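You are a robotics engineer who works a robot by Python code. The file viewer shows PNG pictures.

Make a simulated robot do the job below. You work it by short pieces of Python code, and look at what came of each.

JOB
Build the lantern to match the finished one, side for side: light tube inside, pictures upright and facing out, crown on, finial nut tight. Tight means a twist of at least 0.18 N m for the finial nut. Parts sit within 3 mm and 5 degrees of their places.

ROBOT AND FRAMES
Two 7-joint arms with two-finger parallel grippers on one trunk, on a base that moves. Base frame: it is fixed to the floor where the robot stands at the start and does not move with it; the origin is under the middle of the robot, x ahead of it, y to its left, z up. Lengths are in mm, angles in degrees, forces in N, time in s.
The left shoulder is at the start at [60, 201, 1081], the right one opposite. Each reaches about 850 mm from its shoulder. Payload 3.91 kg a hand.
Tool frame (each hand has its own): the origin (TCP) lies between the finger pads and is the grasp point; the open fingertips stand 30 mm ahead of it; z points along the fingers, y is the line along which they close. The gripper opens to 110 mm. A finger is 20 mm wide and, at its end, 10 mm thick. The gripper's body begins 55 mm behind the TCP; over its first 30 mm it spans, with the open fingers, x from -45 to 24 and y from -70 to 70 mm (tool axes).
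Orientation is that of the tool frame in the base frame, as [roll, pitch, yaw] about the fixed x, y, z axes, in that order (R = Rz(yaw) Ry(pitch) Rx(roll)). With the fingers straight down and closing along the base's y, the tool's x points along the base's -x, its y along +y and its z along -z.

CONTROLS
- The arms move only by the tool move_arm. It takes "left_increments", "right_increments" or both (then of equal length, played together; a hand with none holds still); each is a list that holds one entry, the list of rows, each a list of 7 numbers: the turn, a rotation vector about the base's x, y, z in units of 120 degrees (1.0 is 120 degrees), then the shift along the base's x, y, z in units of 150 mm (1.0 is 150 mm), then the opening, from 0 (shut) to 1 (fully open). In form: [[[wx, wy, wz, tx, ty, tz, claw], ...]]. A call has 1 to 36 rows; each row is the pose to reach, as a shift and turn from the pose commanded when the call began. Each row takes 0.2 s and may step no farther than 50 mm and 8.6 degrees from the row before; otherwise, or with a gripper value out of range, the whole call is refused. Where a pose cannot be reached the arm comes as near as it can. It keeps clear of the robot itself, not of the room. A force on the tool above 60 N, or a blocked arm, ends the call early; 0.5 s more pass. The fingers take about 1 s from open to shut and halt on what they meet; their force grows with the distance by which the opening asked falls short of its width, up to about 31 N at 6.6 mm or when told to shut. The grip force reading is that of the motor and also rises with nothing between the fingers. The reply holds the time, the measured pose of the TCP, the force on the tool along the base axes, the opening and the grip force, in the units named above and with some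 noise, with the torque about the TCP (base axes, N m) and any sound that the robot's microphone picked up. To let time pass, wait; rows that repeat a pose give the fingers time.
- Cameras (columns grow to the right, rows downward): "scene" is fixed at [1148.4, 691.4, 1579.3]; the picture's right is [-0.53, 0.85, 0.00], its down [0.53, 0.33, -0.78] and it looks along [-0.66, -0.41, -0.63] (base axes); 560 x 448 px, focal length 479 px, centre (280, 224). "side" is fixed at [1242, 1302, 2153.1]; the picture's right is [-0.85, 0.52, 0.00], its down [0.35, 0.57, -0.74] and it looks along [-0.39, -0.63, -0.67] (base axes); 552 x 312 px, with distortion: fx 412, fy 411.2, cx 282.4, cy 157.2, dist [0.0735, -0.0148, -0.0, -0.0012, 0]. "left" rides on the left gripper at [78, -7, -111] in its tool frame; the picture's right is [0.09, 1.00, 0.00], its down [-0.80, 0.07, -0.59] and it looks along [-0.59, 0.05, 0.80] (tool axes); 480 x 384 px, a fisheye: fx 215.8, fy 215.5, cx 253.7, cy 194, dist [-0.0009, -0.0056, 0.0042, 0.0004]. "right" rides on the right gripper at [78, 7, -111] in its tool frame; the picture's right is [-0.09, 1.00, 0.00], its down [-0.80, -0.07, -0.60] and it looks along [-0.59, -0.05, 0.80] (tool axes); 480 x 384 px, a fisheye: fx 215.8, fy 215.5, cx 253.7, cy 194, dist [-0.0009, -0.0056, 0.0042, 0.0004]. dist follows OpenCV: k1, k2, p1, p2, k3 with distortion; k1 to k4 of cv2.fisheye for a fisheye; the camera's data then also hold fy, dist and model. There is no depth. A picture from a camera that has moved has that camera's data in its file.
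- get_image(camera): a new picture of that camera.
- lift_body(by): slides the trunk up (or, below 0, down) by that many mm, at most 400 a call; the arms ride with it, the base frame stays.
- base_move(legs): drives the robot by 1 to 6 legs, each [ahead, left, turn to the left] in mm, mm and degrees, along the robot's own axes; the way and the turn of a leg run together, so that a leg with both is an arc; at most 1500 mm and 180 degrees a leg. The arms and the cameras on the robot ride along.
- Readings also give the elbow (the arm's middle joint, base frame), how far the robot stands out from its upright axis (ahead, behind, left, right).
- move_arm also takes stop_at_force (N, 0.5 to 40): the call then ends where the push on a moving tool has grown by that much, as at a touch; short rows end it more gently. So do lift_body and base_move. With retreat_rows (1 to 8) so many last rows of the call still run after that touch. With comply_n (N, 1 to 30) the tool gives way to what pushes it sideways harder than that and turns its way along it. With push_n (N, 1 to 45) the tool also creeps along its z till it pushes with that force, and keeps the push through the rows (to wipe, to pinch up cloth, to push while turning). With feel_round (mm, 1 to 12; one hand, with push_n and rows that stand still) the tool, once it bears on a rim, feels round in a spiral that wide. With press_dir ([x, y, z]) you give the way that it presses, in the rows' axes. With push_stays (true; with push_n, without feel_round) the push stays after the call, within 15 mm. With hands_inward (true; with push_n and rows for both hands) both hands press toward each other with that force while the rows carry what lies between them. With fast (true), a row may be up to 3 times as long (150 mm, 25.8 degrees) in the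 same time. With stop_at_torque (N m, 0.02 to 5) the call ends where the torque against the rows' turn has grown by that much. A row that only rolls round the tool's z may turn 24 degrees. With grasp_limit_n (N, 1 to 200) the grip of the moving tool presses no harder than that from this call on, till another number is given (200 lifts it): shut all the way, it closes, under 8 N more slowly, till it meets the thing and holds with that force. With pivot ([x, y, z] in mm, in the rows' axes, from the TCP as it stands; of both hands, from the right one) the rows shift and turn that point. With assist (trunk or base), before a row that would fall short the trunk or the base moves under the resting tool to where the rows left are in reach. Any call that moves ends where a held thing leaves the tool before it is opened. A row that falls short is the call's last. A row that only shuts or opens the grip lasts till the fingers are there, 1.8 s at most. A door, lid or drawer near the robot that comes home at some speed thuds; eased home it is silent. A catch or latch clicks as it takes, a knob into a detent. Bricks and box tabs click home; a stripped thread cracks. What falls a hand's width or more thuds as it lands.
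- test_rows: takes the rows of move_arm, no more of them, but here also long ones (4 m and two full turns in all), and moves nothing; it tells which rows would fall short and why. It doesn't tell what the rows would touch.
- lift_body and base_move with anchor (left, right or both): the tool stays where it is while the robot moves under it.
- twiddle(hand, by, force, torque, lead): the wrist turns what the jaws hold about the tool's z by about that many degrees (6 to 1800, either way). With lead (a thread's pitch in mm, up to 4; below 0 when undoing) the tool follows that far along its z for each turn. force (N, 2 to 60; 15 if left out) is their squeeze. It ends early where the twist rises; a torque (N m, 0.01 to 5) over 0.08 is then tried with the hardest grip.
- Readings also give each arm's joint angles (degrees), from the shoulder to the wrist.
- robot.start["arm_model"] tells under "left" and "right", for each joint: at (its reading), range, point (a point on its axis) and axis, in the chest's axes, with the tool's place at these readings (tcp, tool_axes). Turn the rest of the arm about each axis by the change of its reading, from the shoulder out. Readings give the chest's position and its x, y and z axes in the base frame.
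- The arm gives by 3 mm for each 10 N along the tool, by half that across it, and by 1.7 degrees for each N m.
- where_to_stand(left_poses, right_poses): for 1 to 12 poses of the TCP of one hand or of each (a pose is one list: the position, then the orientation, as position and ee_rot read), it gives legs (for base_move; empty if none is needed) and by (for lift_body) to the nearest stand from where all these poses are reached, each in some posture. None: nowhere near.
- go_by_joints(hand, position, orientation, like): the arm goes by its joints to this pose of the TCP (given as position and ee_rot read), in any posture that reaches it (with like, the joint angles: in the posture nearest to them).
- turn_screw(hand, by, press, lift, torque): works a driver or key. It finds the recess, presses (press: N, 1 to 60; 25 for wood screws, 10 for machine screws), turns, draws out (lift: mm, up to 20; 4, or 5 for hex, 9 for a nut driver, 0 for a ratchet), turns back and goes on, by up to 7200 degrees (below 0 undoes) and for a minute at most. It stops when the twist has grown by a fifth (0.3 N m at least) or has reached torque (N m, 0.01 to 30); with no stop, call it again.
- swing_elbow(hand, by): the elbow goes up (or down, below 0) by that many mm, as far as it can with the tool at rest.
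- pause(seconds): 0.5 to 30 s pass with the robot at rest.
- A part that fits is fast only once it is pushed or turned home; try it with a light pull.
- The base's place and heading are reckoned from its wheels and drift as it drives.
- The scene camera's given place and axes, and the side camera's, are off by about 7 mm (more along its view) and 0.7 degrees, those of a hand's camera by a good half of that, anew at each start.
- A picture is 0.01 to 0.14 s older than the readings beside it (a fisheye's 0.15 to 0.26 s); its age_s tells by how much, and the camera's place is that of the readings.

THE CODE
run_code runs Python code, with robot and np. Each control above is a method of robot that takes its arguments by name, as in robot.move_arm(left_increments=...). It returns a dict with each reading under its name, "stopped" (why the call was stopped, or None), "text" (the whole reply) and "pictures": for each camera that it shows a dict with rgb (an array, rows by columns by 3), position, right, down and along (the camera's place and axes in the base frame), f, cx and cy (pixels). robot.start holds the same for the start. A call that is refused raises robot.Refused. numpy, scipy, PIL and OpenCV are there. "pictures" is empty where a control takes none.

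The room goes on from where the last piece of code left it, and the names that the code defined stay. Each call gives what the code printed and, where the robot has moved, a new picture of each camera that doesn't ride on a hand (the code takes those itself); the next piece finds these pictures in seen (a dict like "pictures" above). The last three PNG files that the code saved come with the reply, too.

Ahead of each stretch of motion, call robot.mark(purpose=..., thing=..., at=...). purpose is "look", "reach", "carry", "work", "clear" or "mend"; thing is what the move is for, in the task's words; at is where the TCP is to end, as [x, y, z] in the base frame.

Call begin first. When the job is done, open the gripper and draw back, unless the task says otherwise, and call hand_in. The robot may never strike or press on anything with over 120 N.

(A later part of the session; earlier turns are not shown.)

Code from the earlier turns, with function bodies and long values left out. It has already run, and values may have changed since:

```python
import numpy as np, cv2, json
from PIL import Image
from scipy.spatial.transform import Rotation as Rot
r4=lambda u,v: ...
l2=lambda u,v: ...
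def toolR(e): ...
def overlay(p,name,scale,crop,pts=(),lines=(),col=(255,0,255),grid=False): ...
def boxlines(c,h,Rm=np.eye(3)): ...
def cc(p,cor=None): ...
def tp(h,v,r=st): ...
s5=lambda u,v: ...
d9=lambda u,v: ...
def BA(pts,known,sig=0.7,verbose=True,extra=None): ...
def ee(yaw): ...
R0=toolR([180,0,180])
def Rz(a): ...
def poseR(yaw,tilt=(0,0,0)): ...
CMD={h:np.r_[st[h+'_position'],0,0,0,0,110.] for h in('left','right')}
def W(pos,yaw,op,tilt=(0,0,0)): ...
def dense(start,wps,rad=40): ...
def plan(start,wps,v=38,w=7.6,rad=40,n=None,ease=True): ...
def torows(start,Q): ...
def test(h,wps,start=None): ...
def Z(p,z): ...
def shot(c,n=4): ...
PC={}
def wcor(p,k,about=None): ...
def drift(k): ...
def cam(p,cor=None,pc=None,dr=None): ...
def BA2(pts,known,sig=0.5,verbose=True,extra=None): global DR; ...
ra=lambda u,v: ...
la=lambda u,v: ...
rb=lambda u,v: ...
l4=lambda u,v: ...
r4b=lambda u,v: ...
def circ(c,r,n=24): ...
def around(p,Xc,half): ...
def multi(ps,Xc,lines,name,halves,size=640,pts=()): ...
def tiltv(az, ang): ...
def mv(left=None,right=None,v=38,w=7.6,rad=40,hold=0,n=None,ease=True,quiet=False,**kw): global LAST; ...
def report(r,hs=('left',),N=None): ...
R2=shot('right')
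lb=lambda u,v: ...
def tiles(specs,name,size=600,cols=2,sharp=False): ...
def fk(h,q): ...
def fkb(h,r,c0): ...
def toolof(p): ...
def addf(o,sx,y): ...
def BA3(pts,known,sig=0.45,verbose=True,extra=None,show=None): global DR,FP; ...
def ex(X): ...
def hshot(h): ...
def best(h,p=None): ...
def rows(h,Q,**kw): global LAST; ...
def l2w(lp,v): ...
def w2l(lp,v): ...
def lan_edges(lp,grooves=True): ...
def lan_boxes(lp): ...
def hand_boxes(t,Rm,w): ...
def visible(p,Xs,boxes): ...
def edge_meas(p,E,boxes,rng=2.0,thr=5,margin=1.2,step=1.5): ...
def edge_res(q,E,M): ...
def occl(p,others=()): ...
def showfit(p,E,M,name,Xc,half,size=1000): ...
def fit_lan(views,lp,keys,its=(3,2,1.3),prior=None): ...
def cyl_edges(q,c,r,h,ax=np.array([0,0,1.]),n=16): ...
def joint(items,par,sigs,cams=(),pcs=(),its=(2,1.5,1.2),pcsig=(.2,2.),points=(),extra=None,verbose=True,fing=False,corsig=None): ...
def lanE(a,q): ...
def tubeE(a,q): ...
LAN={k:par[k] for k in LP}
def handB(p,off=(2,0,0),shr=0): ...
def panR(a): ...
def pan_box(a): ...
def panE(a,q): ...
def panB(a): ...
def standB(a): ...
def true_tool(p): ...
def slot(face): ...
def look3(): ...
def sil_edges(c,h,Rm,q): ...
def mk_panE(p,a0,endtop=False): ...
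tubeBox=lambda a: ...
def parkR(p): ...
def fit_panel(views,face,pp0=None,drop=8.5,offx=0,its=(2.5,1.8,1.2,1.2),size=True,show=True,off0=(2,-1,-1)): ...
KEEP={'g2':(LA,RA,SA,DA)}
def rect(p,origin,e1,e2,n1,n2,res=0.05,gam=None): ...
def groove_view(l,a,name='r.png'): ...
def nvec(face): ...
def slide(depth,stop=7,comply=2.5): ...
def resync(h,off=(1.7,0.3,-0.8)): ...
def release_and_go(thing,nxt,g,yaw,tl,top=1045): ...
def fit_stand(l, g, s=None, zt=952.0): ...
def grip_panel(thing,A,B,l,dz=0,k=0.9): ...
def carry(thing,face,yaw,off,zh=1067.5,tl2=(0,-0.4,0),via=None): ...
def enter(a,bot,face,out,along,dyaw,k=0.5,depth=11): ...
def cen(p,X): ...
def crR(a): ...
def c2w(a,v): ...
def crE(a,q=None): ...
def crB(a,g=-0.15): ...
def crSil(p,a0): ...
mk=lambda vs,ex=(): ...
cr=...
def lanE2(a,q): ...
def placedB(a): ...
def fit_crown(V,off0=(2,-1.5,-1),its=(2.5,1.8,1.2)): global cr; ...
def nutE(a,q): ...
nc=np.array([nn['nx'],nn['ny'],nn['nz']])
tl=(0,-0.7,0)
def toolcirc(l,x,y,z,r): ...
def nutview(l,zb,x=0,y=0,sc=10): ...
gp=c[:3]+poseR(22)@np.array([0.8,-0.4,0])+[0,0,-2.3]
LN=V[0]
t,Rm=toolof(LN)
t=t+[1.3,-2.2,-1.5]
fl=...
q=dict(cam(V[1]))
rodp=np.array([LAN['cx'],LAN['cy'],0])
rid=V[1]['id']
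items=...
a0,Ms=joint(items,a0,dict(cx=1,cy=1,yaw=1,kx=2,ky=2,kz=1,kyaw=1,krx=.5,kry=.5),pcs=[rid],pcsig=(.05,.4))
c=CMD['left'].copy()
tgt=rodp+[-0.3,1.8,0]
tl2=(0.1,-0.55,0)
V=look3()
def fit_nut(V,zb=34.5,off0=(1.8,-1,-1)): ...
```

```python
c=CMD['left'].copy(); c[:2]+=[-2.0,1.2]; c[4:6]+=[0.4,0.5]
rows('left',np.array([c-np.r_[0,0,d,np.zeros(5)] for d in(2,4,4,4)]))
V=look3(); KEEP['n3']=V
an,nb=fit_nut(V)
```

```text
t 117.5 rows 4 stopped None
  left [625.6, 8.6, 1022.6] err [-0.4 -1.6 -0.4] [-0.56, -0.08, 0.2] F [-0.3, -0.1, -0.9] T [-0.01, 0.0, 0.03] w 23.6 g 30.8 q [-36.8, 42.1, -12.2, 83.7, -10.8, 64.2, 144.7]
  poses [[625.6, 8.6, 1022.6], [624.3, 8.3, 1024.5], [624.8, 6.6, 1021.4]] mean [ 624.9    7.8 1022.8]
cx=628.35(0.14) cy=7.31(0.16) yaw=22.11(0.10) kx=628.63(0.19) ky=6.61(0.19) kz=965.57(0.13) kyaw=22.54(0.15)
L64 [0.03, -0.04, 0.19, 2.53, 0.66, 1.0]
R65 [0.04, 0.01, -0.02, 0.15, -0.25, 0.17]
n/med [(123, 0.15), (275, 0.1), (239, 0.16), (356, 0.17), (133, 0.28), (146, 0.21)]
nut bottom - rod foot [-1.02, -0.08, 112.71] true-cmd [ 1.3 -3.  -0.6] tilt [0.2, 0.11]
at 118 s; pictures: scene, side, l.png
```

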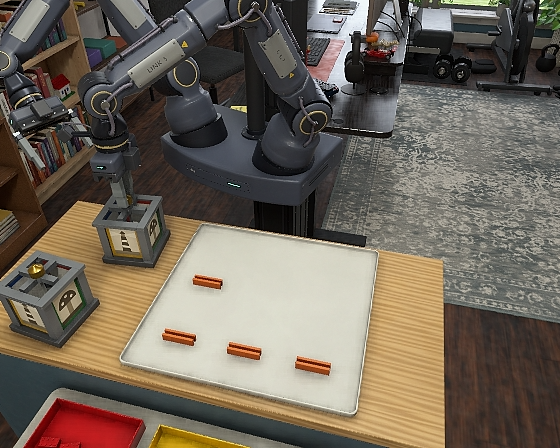

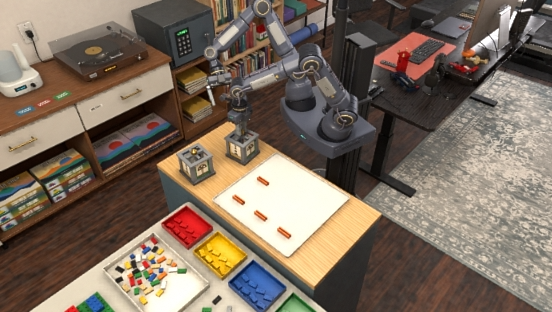

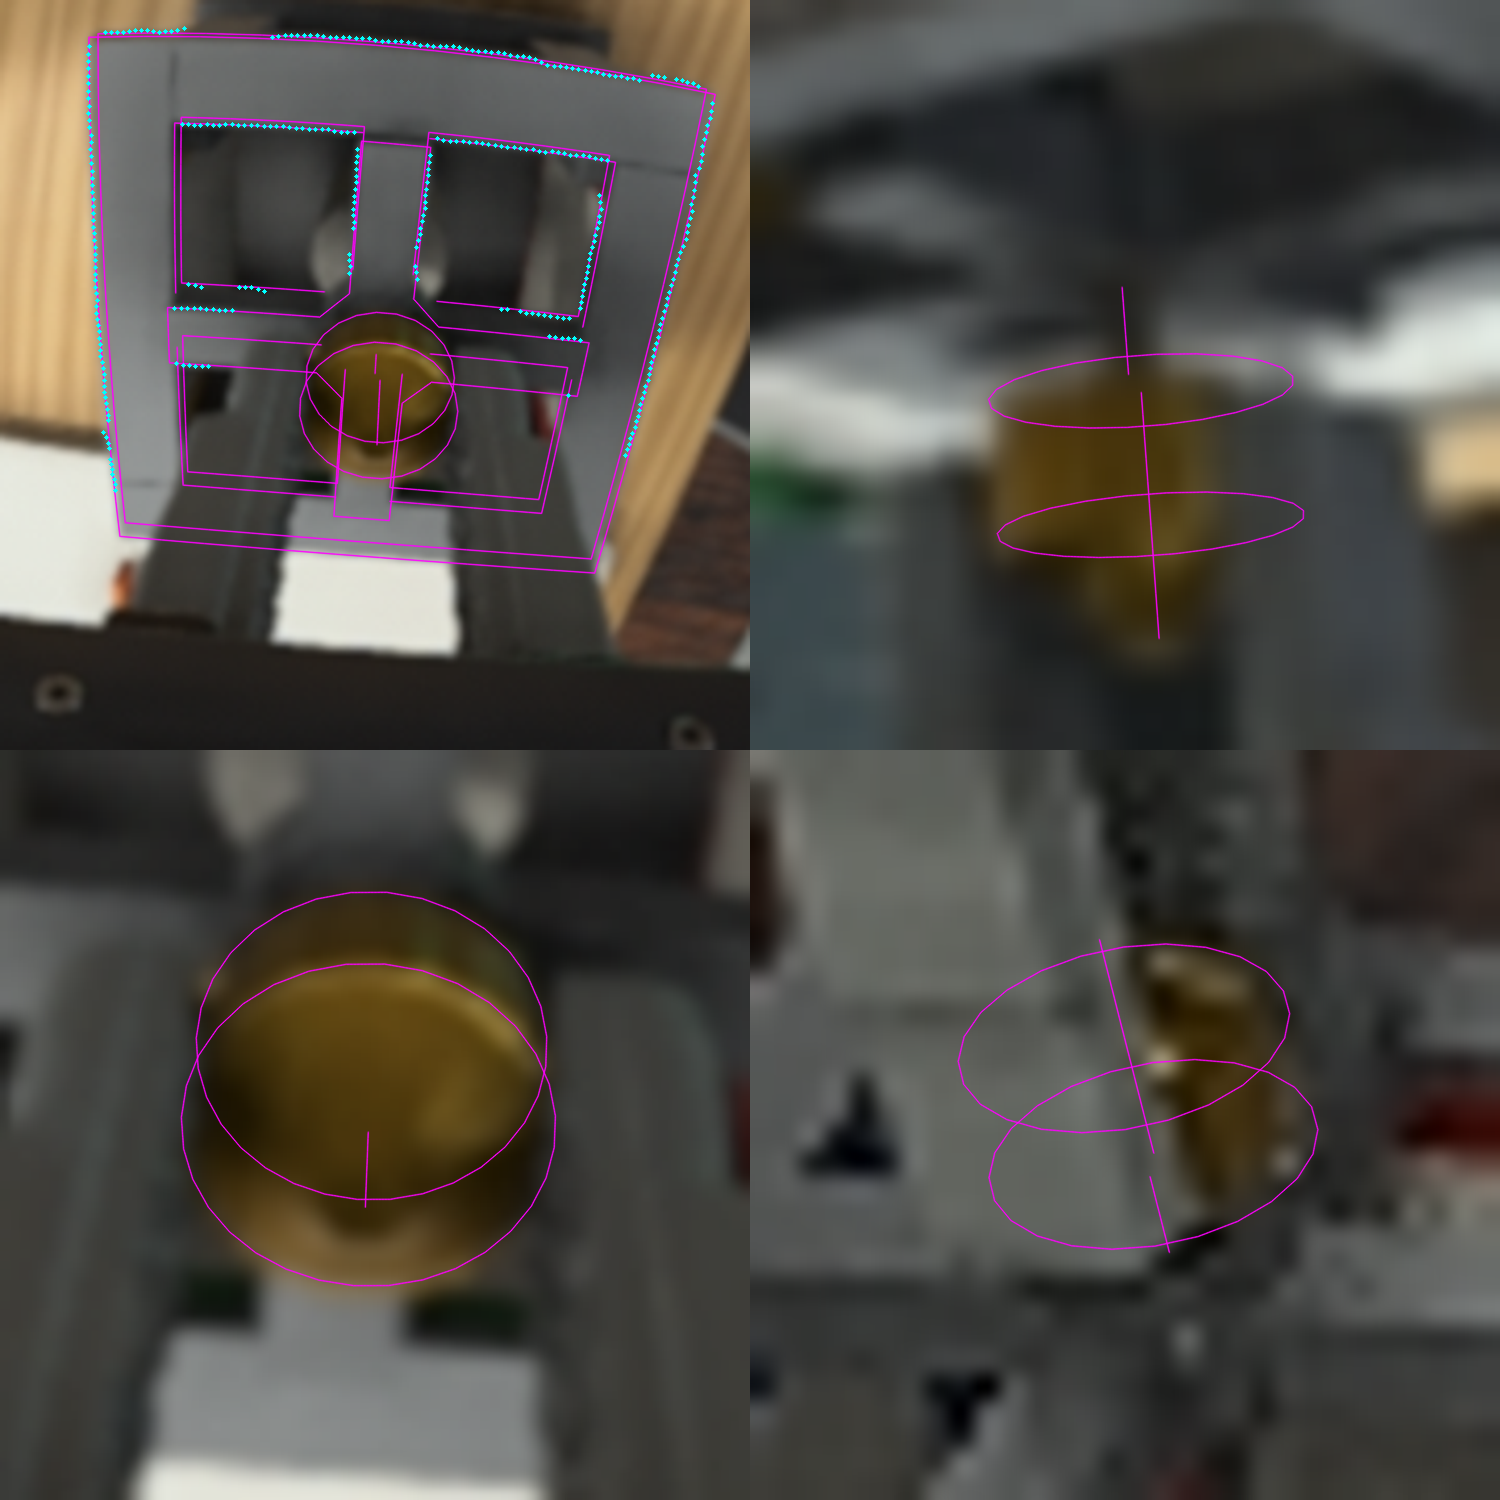

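```python
c=CMD['left'].copy(); c[:2]+=[0.7,0.2]
r=rows('left',np.array([c-np.r_[0,0,d,np.zeros(5)] for d in(1,2.2,3.4,4.6,5.8,7,8.2)]),stop_at_force=3)
V=look3(); KEEP['n4']=V
an,nb=fit_nut(V)
```

```text
t 119.0 rows 7 stopped stopped in row 5 (left hand): the force on the tool changed by as much as was asked; the commanded pose now lies on the row's line, as far along as the tool got
  left [625.3, 8.6, 1018.9] err [-1.4 -1.8  4.1] [-0.56, -0.08, 0.2] F [0.1, 0.4, 0.5] T [0.0, -0.04, 0.0] w 23.6 g 31.0 q [-36.7, 42.4, -12.3, 83.8, -10.8, 63.8, 144.7]
  TEXT: ["left joints allow a turn about the tool's z of: [350.0, -70.0]", "stopped in row 5 (left hand): the force on the tool changed by as much as was asked; the commanded pose now lies on the row's line, as far along as the tool got"]
  poses [[625.3, 8.6, 1018.9], [625.0, 8.6, 1021.4], [624.4, 7.5, 1019.3]] mean [ 624.9    8.2 1019.9]
cx=628.35(0.14) cy=7.32(0.16) yaw=22.11(0.10) kx=628.48(0.19) ky=6.57(0.19) kz=965.56(0.13) kyaw=22.47(0.15)
L66 [0.07, -0.04, 0.18, 3.87, -0.22, -0.31]
R67 [0.03, 0.01, -0.03, 0.22, -0.28, 0.2]
n/med [(123, 0.15), (274, 0.11), (240, 0.17), (369, 0.18), (129, 0.33), (146, 0.21)]
nut bottom - rod foot [-0.05, 0.08, 109.38] true-cmd [ 1.5 -3.1  4.3] tilt [0.24, 0.1]
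at 119 s; pictures: scene, side, l.png
```

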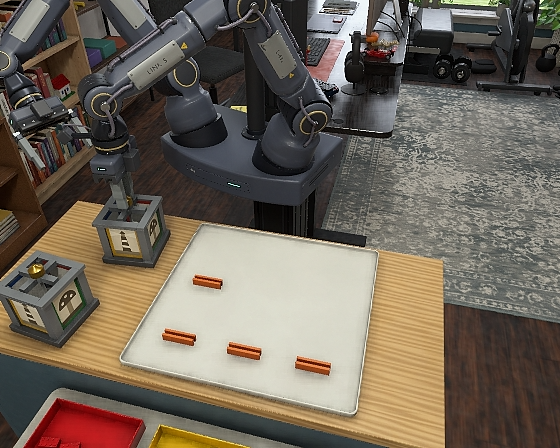

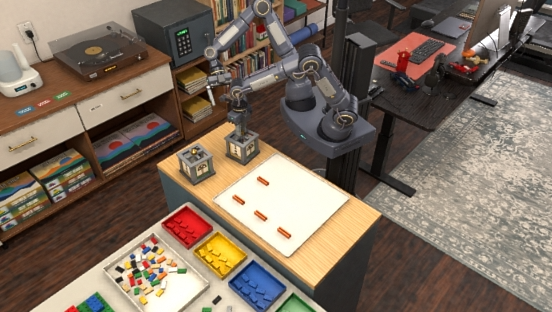

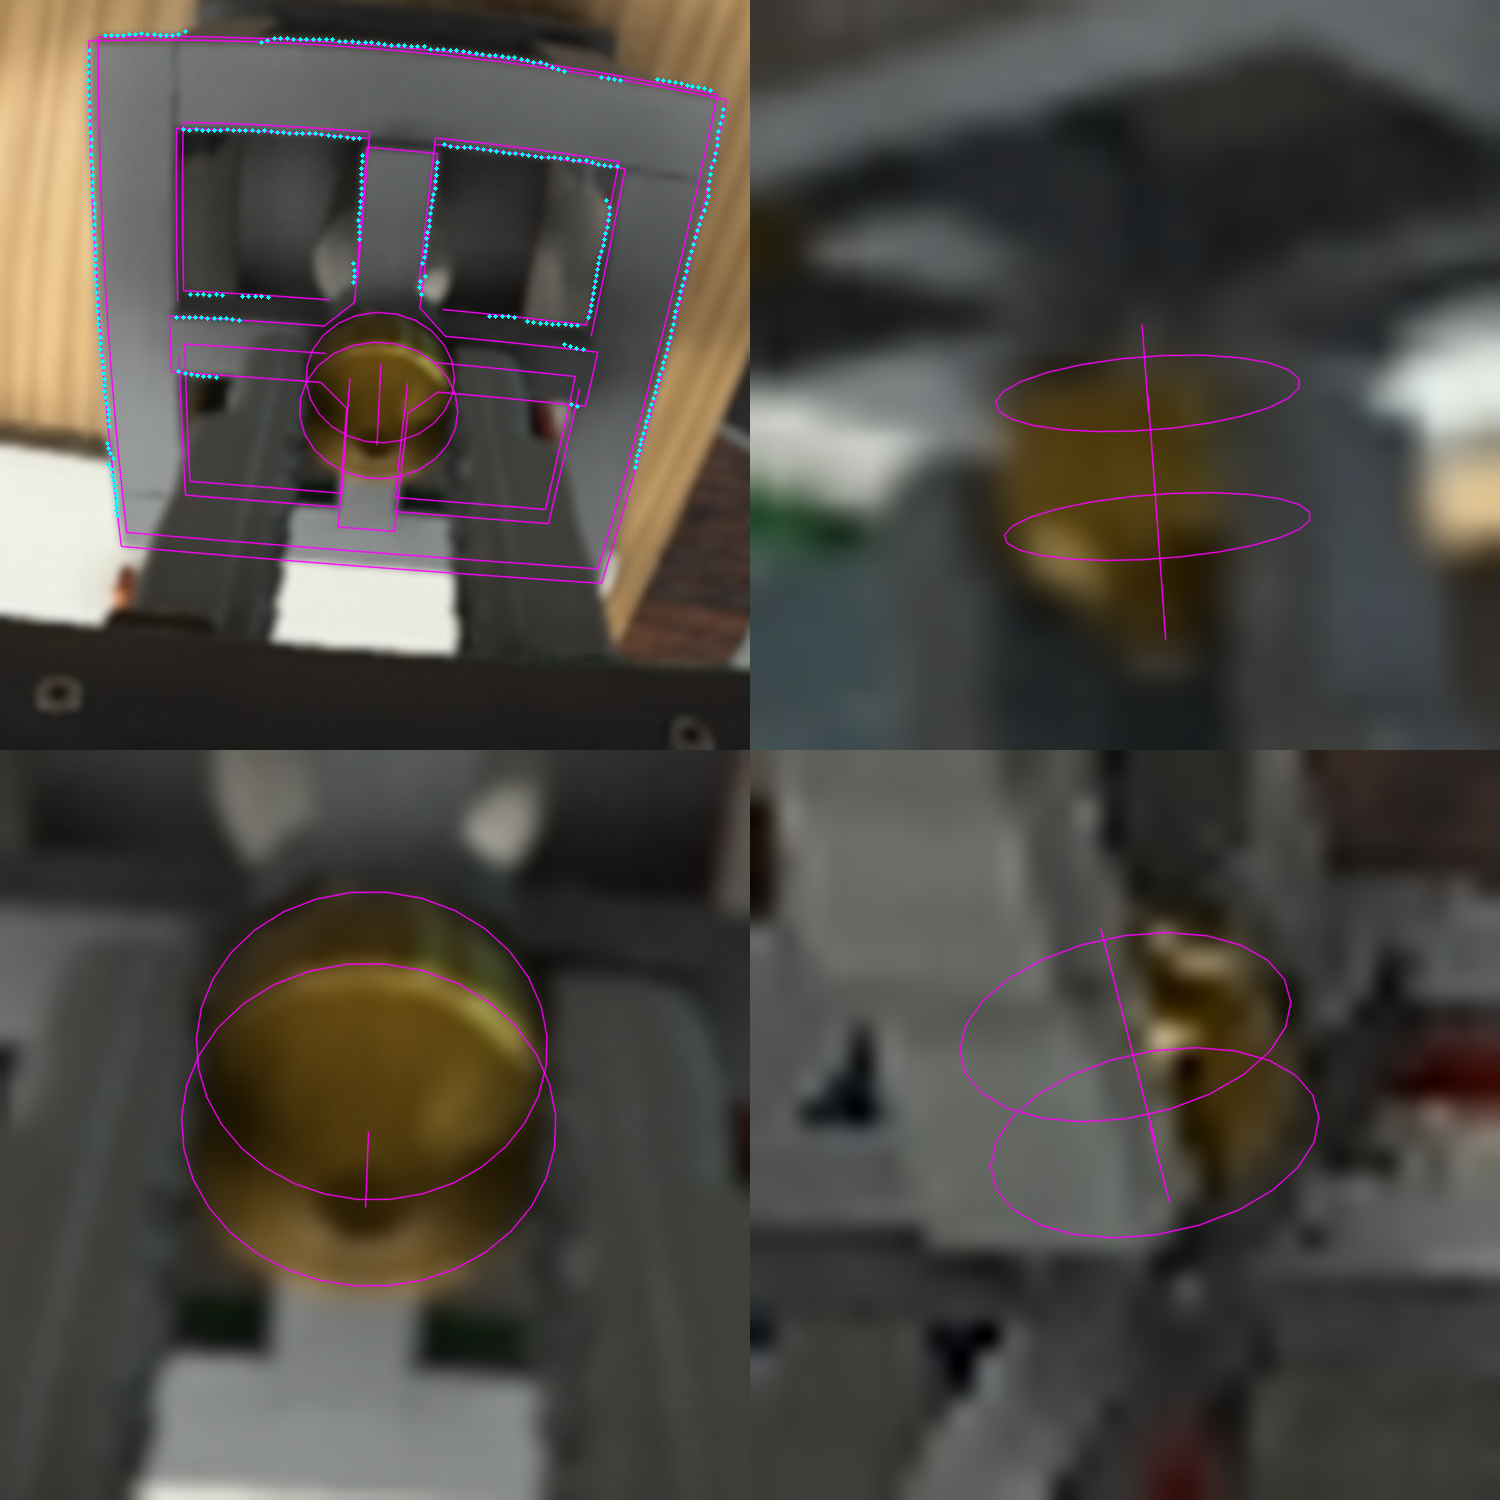

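```python
CMD['left'][2]=1019.6; CMD['left'][4:7]=0
robot.mark(purpose="work",thing="finial nut",at=[628.3,7.2,1012])
c=CMD['left'].copy()
angs=[0,0,6]+list(np.arange(20,261,20))+[268,268,268]
Q=np.array([c-np.r_[0,0,0,a_,np.zeros(4)] for a_ in angs])
r=rows('left',Q,push_n=4,stop_at_torque=0.15)
V=look3(); KEEP['n5']=V
an,nb=fit_nut(V)
```

```text
t 123.2 rows 19 stopped None
  left [624.5, 8.3, 1015.4] err [-2.2 -2.1 -4.2] [0.15, 0.4, -0.1] F [-2.5, -0.4, 3.0] T [0.0, -0.03, -0.03] w 23.5 g 30.8 q [-4.0, 49.1, 40.2, 83.6, -46.8, 76.6, -99.5]
  TEXT: ["left joints allow a turn about the tool's z of: [80.0, -340.0]"]
  poses [[624.5, 8.3, 1015.4], [624.8, 8.1, 1016.6], [625.7, 6.3, 1014.5]] mean [ 625.     7.6 1015.5]
cx=628.44(0.14) cy=7.35(0.16) yaw=22.24(0.09) kx=628.20(0.19) ky=6.42(0.19) kz=965.53(0.13) kyaw=22.39(0.14)
L68 [-0.03, -0.07, 0.02, 1.58, 0.57, 0.31]
R69 [0.05, 0.02, -0.01, 0.16, -0.16, 0.28]
n/med [(169, 0.34), (277, 0.11), (236, 0.17), (345, 0.14), (131, 0.37), (130, 0.21)]
nut bottom - rod foot [-1.27, -0.52, 105.1] true-cmd [ 0.8 -3.6 -4.8] tilt [-0.42, 0.05]
at 123 s; pictures: scene, side, l.png
```

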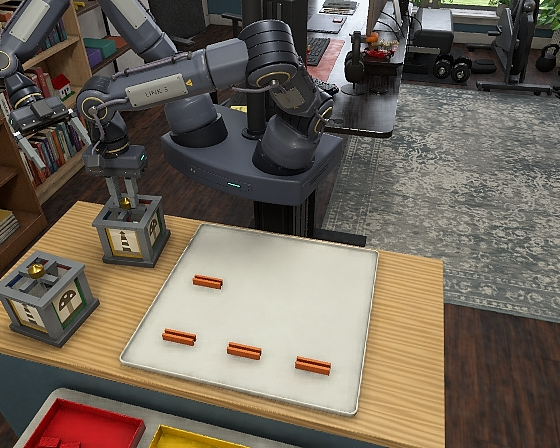

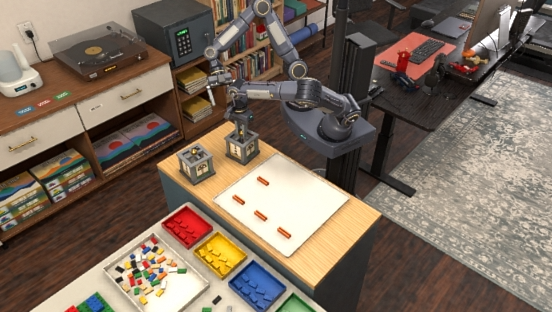

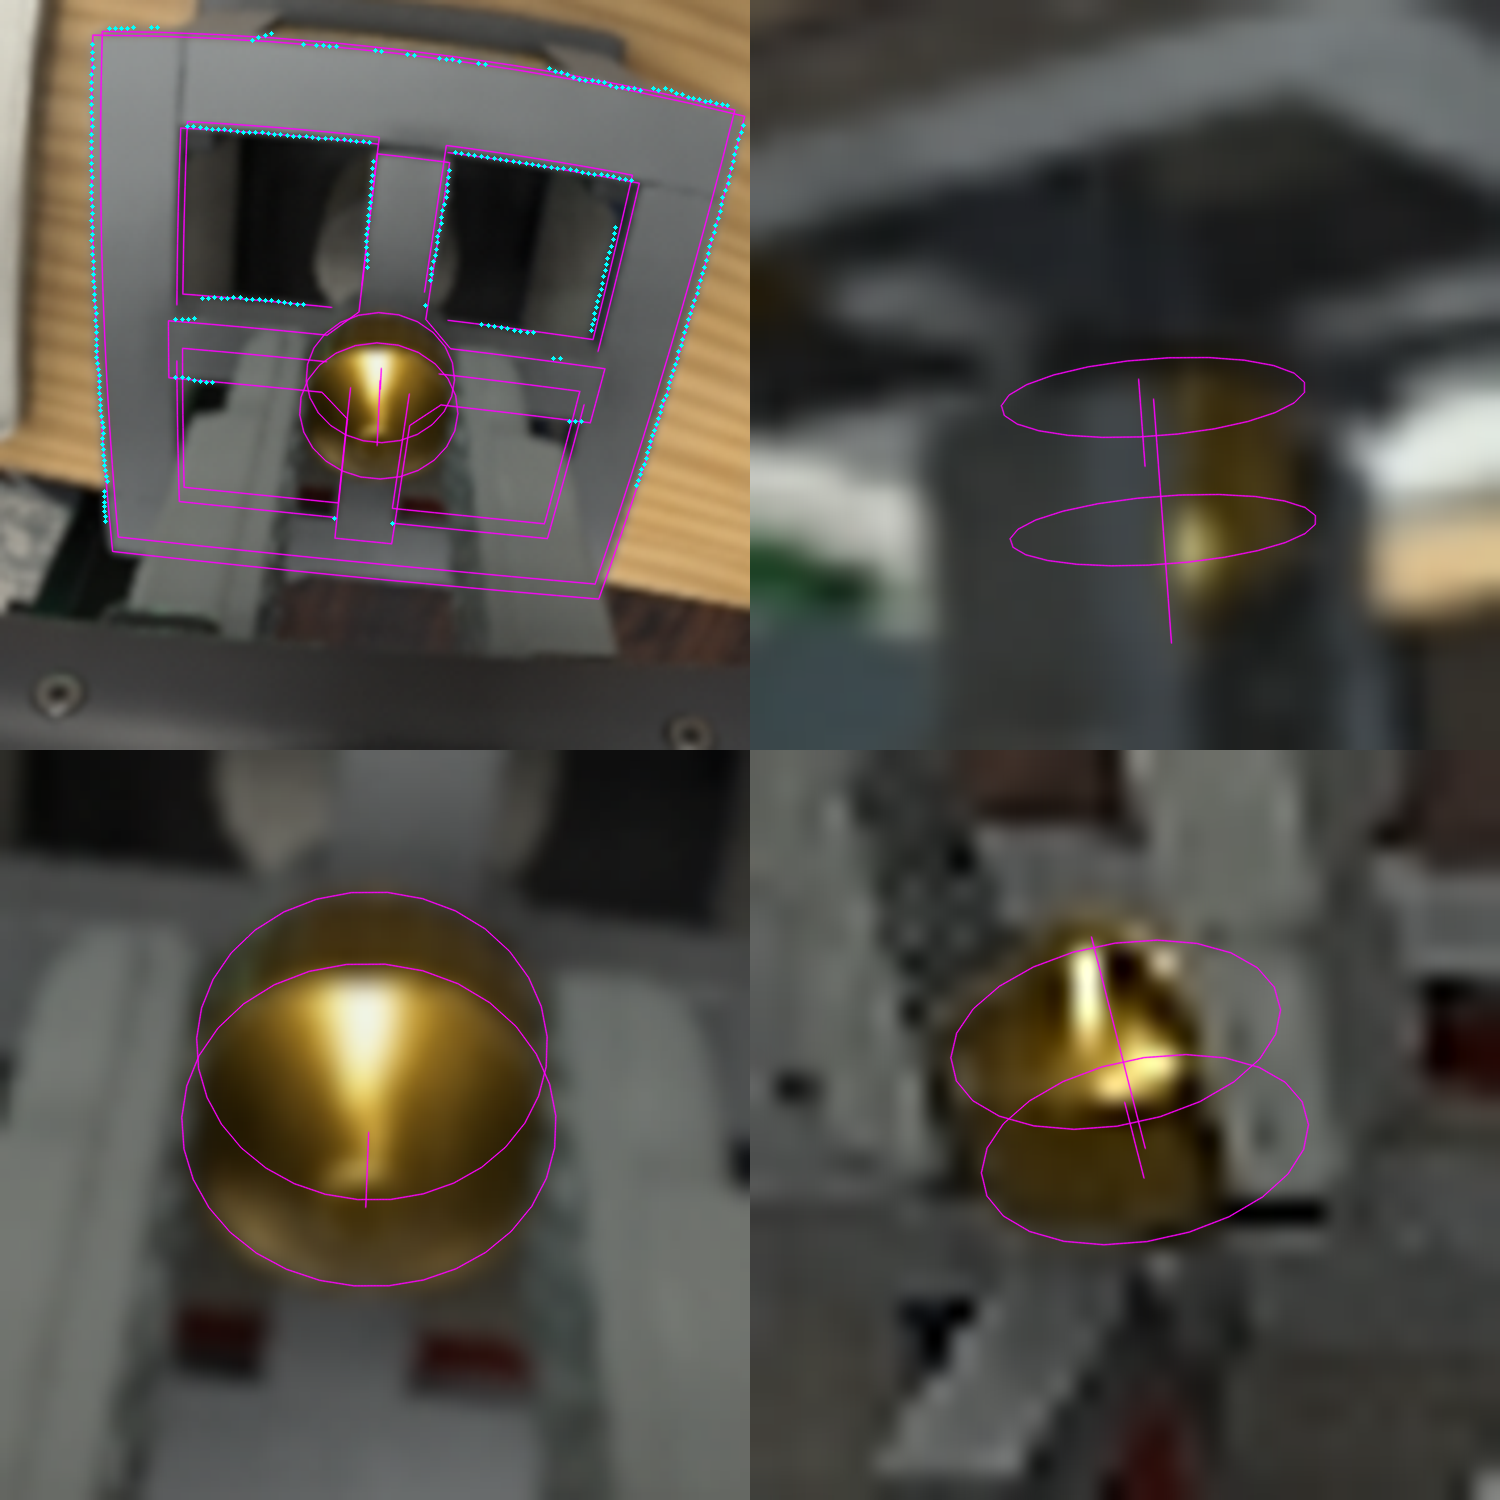

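```python
r=robot.twiddle(hand='left',by=1440,force=15,lead=1.0)
LAST=r; print(r['text'])
def sync():
    r=LAST; Rm=toolR(r['left_ee_rot']); y=Rot.from_matrix(Rm@R0.T).as_euler('zyx',degrees=True)[0]
    y=CMD['left'][3]+(y-CMD['left'][3]+180)%360-180
    CMD['left']=W(best('left')+[1.8,1.8,0],y,r['left_width'])
sync(); print(CMD['left'])
V=look3(); KEEP['n6']=V
c1=tiles([(V[0],(255,165),110),(V[1],(255,165),45),(V[2],(128,215),42),(V[3],(241,135),25)],'l.png',750)
```

```text
time: 190.2
left_position: [624.8, 7.8, 1013.0]
left_ee_rot: [-179.6, -0.1, -36.3]
left_contact_force: [-0.3, -0.8, 0.3]
left_mean force: [-0.22, -0.36, -0.34]
left_ft_torque: [0.01, -0.02, -0.02]
left_width: 38.1
left_grip_force: 0.0
left_joint angles: [-6.0, 47.8, 36.5, 84.4, -45.0, 74.4, -160.6]
left_elbow: [451.1, 254.4, 1301.7]
right_position: [597.0, -207.4, 1048.3]
right_ee_rot: [-180.0, 44.7, -98.2]
right_contact_force: [-0.1, -0.7, 0.0]
right_mean force: [-0.03, -0.08, -0.06]
right_ft_torque: [0.01, -0.05, -0.03]
right_width: 110.0
right_grip_force: 0.1
right_joint angles: [15.0, 20.1, -0.1, 100.5, 28.3, 63.1, -111.9]
right_elbow: [314.6, -337.8, 1370.0]
trunk travel left (down, up): [-525.0, 65.0]
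robot x, y, heading: [141.0, -1.3, -0.0]
stands out: [575.0, 287.0, 329.0, 414.0]
chest position: [145.5, -0.2, 1081.6]
chest axes: [[1.0, 0.0002, -0.0021], [-0.0002, 1.0, 0.0006], [0.0021, -0.0006, 1.0]]
fingers rolled: 1140.0
strokes: 7
  poses [[624.8, 7.8, 1013.0], [624.1, 8.4, 1014.0]] mean [ 624.5    8.1 1013.5]
[ 626.3    9.9 1013.5 -216.3    0.     0.     0.    38.1]
  poses [[624.8, 7.8, 1013.0], [624.1, 8.4, 1014.0], [624.6, 7.3, 1012.0]] mean [ 624.5    7.8 1013. ]
at 190 s; pictures: scene, side, l.png
```

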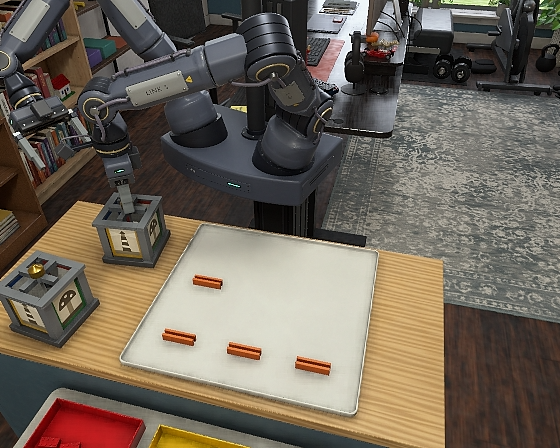

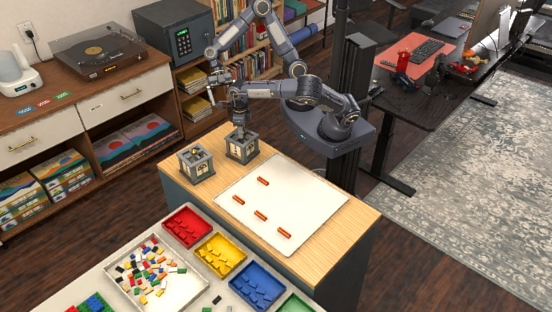

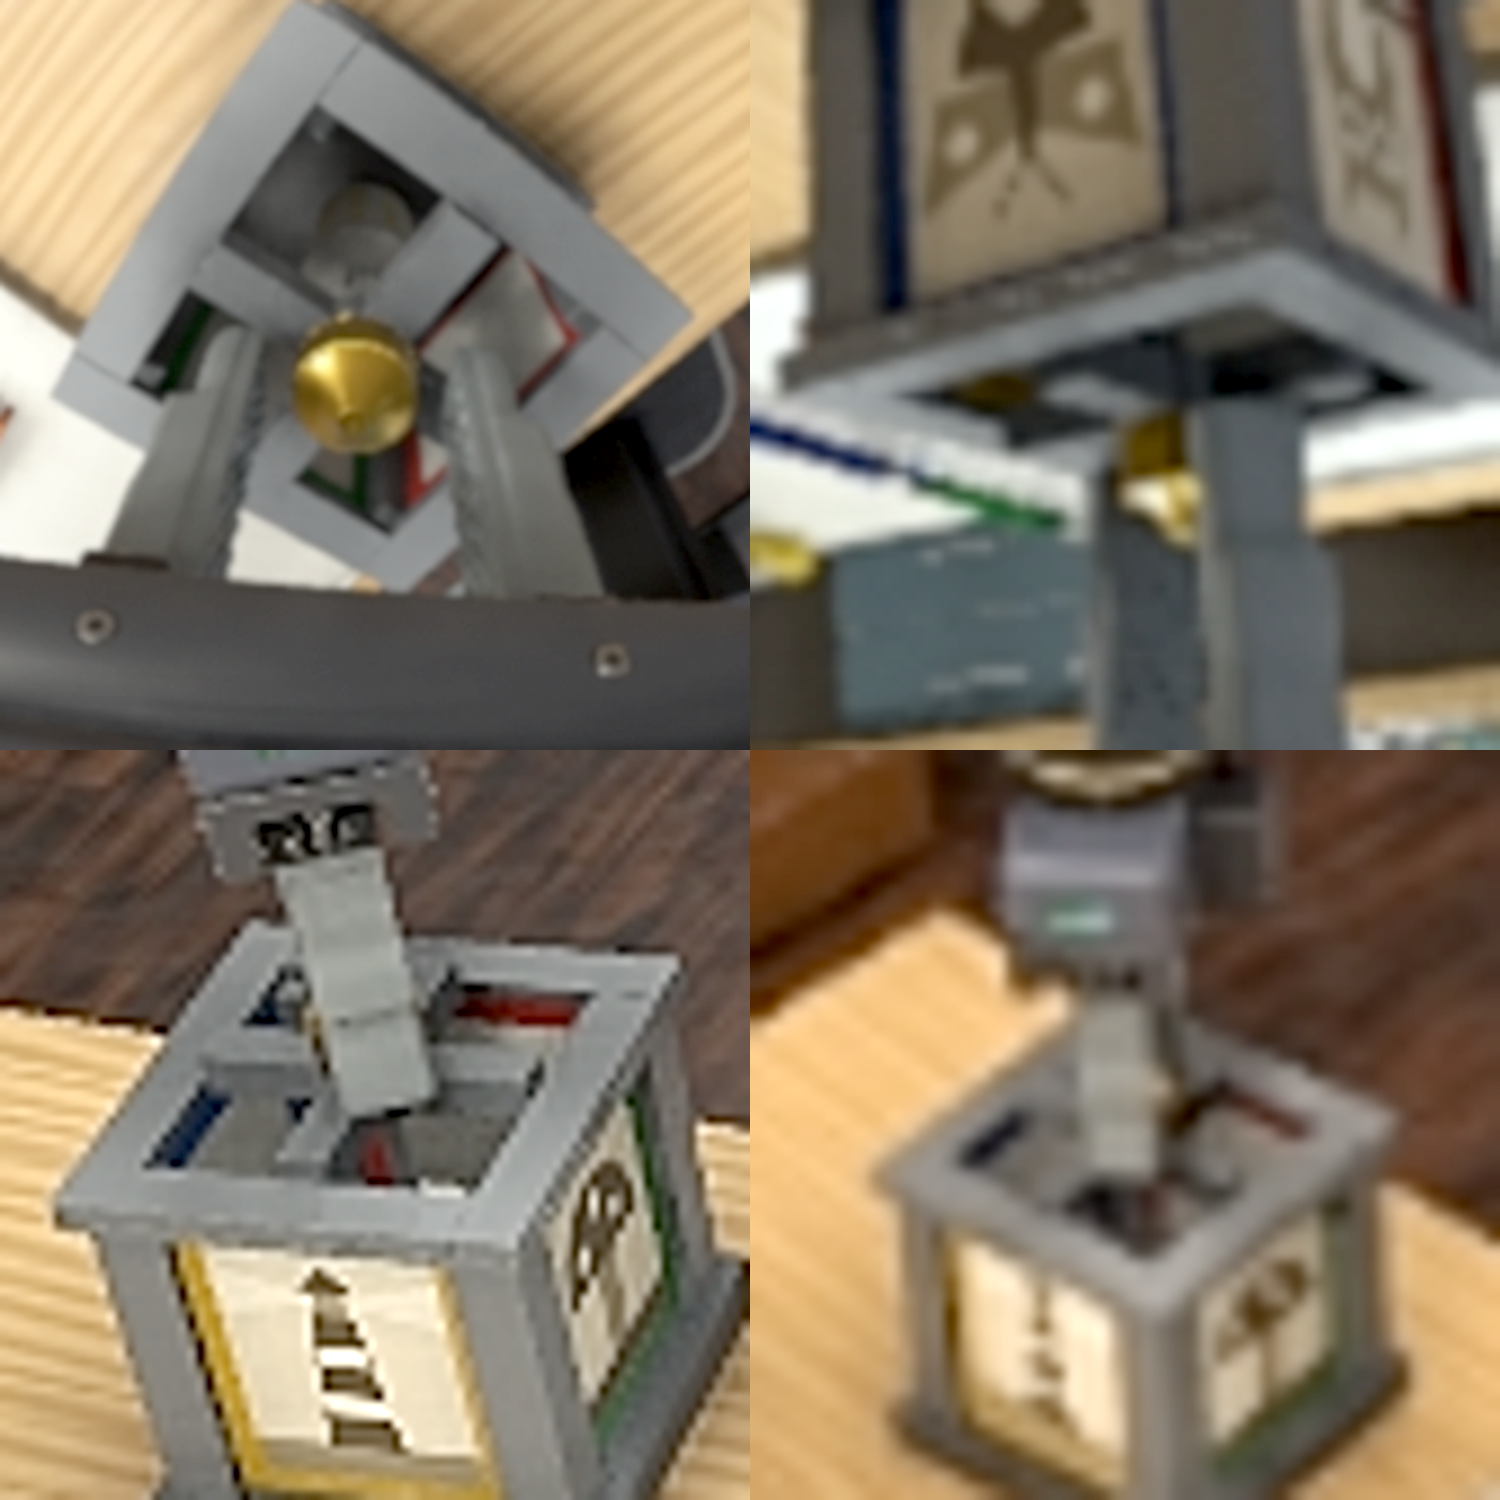

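```python
print({k:v for k,v in r.items() if not k.startswith(('left_','right_','text','chest','pictures'))})
an,nb=fit_nut(V)
def side_view(p,zs,name=None,half=16,cx=None):
    q=dict(cam(p)); q['rgb']=(np.clip(q['rgb']/160,0,1)**0.7*255).astype(np.uint8); c=l2w(LAN,(0,0,110))[0]; ln=[]
    for z in zs: ln+=circ(l2w(LAN,(0,0,z))[0],13.4)
    return np.vstack([overlay(q,None,22,around(q,c,half),lines=ln),overlay(q,None,22,around(q,c,half))])
Image.fromarray(np.hstack([side_view(KEEP['n4'][1],(103,115)),side_view(V[1],(103,115))])).save('r.png')
```

```text
{'stopped': None, 'time': 190.2, 'trunk travel left (down, up)': [-525.0, 65.0], 'robot x, y, heading': [141.0, -1.3, -0.0], 'stands out': [575.0, 287.0, 329.0, 414.0], 'fingers rolled': 1140.0, 'strokes': 7}
cx=628.35(0.14) cy=7.27(0.16) yaw=22.16(0.10) kx=628.45(0.19) ky=6.55(0.18) kz=965.56(0.13) kyaw=22.57(0.15)
L70 [0.11, 0.04, 0.11, 2.96, -0.51, -0.05]
R71 [0.03, 0.01, -0.02, 0.18, -0.18, 0.17]
n/med [(97, 0.09), (268, 0.12), (232, 0.15), (423, 0.11), (120, 0.36), (140, 0.2)]
nut bottom - rod foot [-0.86, -0.13, 102.41] true-cmd [ 1.2 -3.1 -1.4] tilt [0.12, 0.53]
at 190 s; pictures: l.png, r.png
```

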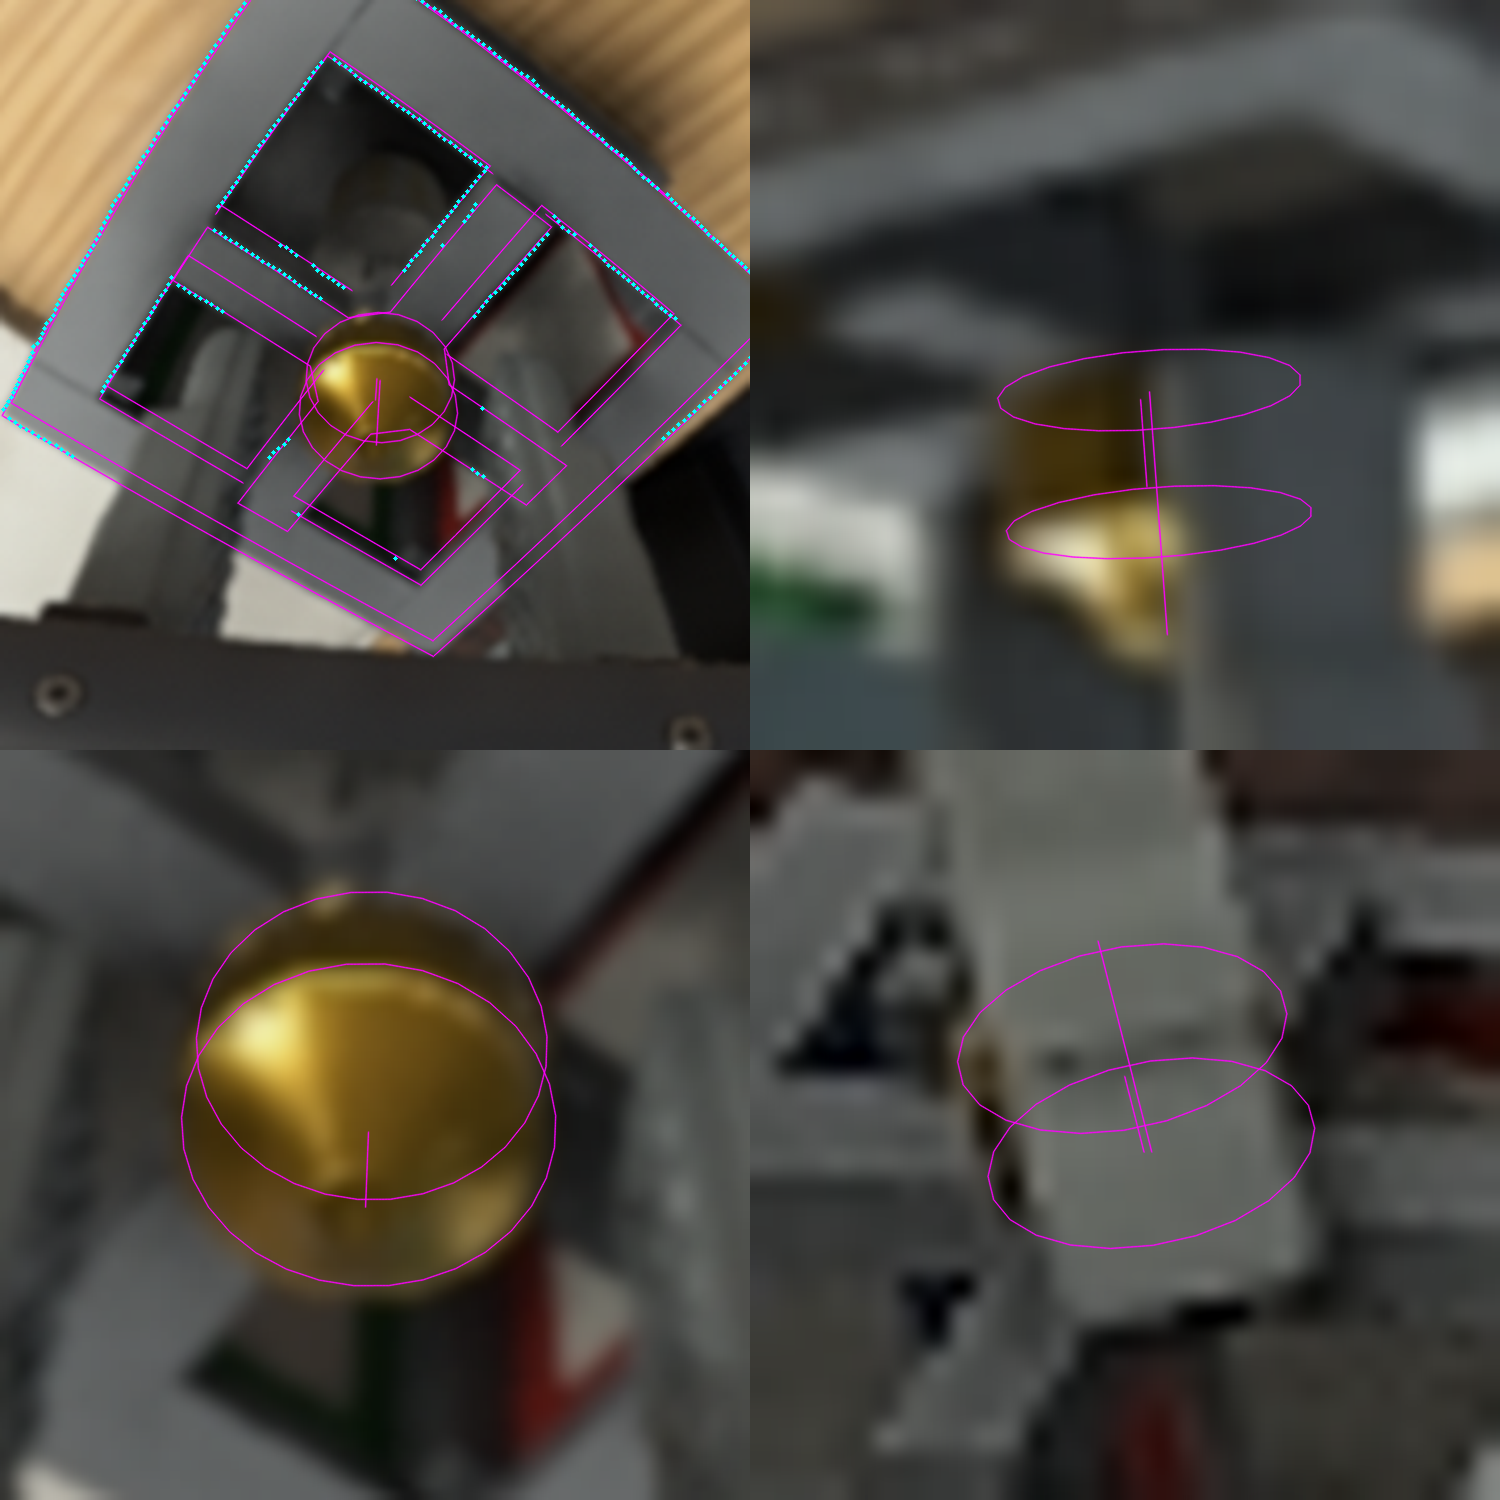

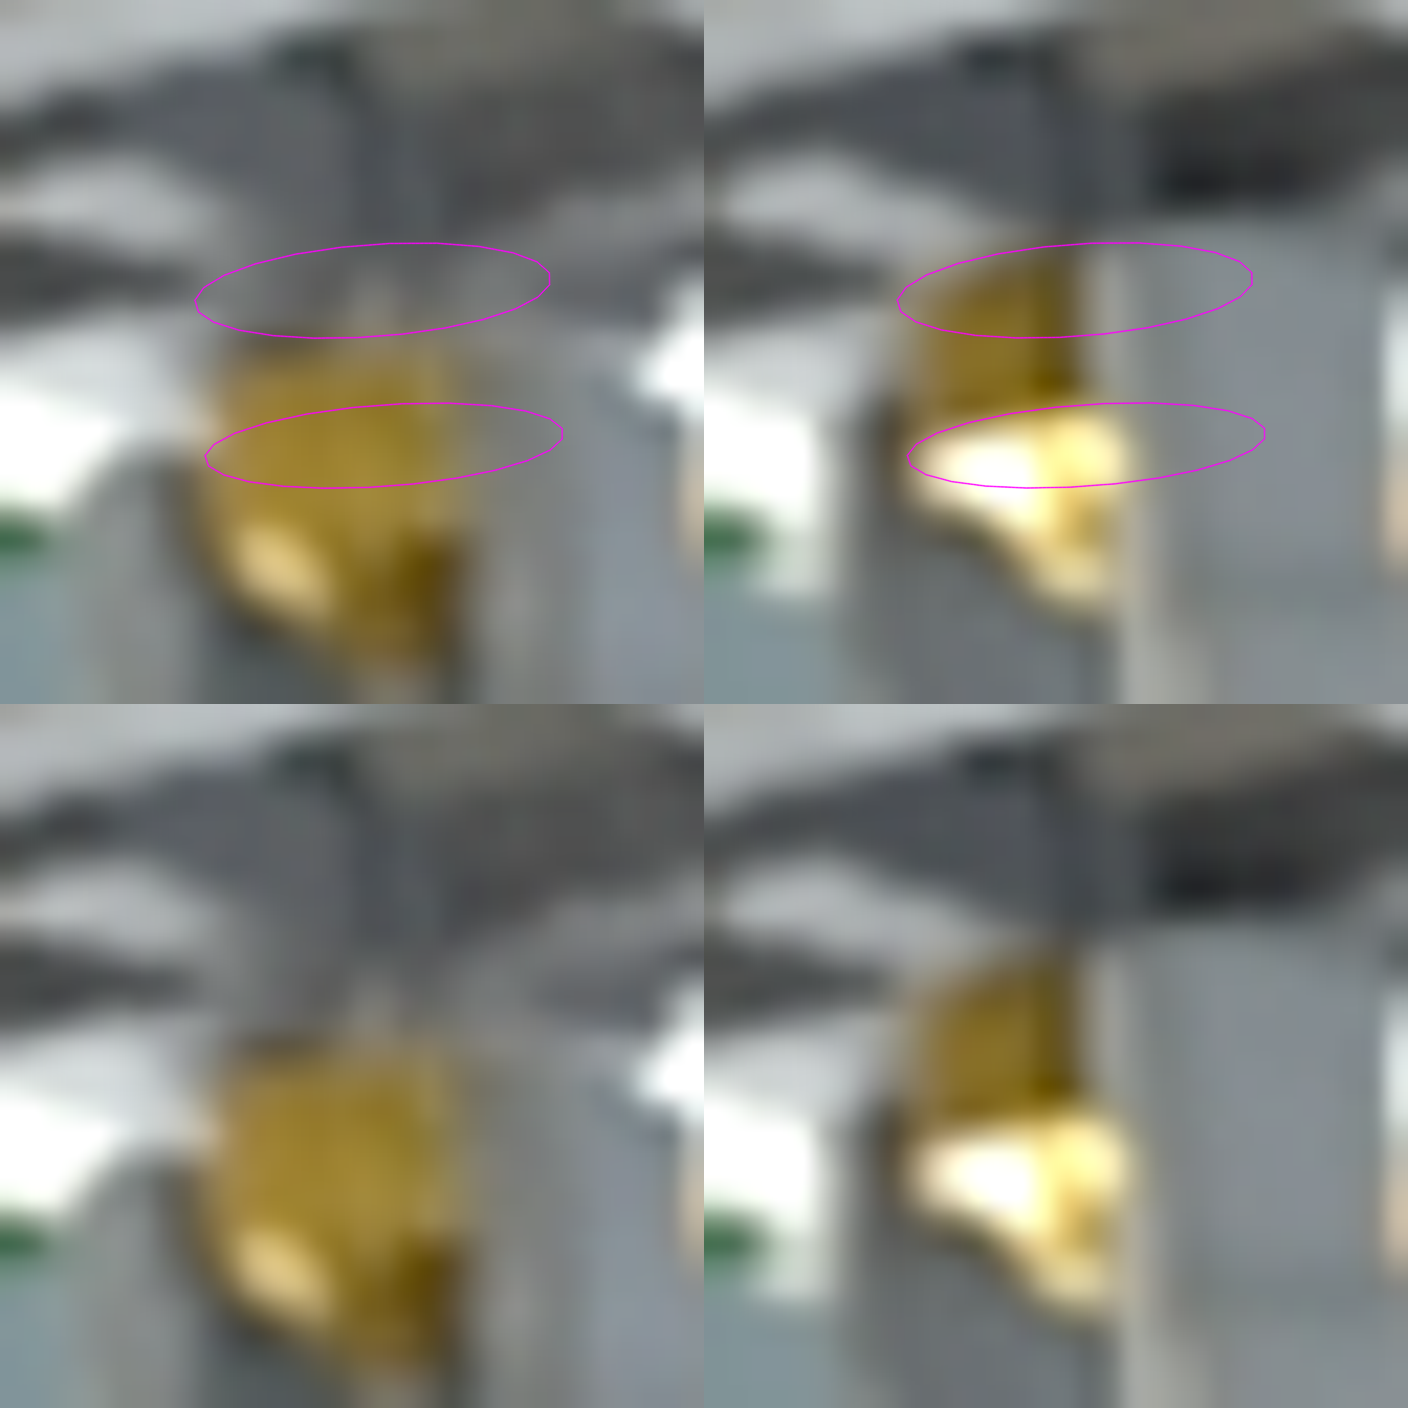

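```python
robot.mark(purpose="work",thing="finial nut",at=[628.3,7.2,1012])
c=CMD['left'].copy(); c[7]=38
Q=[c+np.r_[0,0,0,a_,np.zeros(4)] for a_ in [12]+list(np.arange(35,266,23))+[276]]
e=Q[-1].copy(); e[:3]+=[0.5,0.2,0.5]; Q.append(e.copy()); e[7]=0; Q.append(e)
r=rows('left',np.array(Q),grasp_limit_n=12)
c=CMD['left'].copy()
Q=np.array([c-np.r_[0,0,0.8*a_/360,a_,np.zeros(4)] for a_ in [0,3]+list(np.arange(10,275,8))])
r=rows('left',Q,stop_at_torque=0.10)
print(r['text'])
```

```text
t 194.8 rows 15 stopped None
  left [625.3, 7.8, 1013.3] err [-1.5 -2.3 -0.7] [-0.06, -0.31, 0.1] F [-1.1, -0.5, -0.3] T [-0.04, 0.12, 0.0] w 24.5 g 11.9 q [-43.8, 44.6, -23.8, 84.3, -1.9, 62.1, 86.0]
  TEXT: ["left joints allow a turn about the tool's z of: [290.0, -130.0]"]
t 196.9 rows 36 stopped stopped in row 5 (left hand): the torque grew by the amount asked; the commanded pose is now the measured one
  left [625.1, 7.9, 1013.0] err [-1.7 -2.2 -0.4] [-0.23, -0.13, -106.2] F [-1.5, 0.6, 0.3] T [0.02, 0.02, -0.07] w 24.1 g 10.4 q [-40.5, 43.8, -18.8, 84.1, -5.6, 62.5, 68.1]
  TEXT: ["left joints allow a turn about the tool's z of: [270.0, -150.0]", 'stopped in row 5 (left hand): the torque grew by the amount asked; the commanded pose is now the measured one']
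time: 196.9
left_position: [625.1, 7.9, 1013.0]
left_ee_rot: [-179.9, -0.2, -140.5]
left_contact_force: [-1.5, 0.6, 0.3]
left_ft_torque: [0.02, 0.02, -0.07]
left_width: 24.1
left_grip_force: 10.4
left_joint angles: [-40.5, 43.8, -18.8, 84.1, -5.6, 62.5, 68.1]
left_elbow: [378.0, 143.0, 1363.6]
right_position: [596.9, -207.6, 1048.3]
right_ee_rot: [-180.0, 44.8, -98.2]
right_contact_force: [-0.4, 0.1, 1.0]
right_ft_torque: [0.0, -0.01, 0.01]
right_width: 110.0
right_grip_force: 0.0
right_joint angles: [15.0, 20.1, -0.1, 100.4, 28.3, 63.1, -111.9]
right_elbow: [315.1, -335.1, 1368.7]
left joints allow a turn about the tool's z of: [270.0, -150.0]
trunk travel left (down, up): [-525.0, 65.0]
robot x, y, heading: [141.0, -1.3, -0.0]
stands out: [537.0, 287.0, 298.0, 414.0]
chest position: [145.3, -0.4, 1081.6]
chest axes: [[1.0, 0.0001, -0.0018], [-0.0001, 1.0, 0.0008], [0.0018, -0.0008, 1.0]]
stopped in row 5 (left hand): the torque grew by the amount asked; the commanded pose is now the measured one
at 197 s; pictures: scene, side
```

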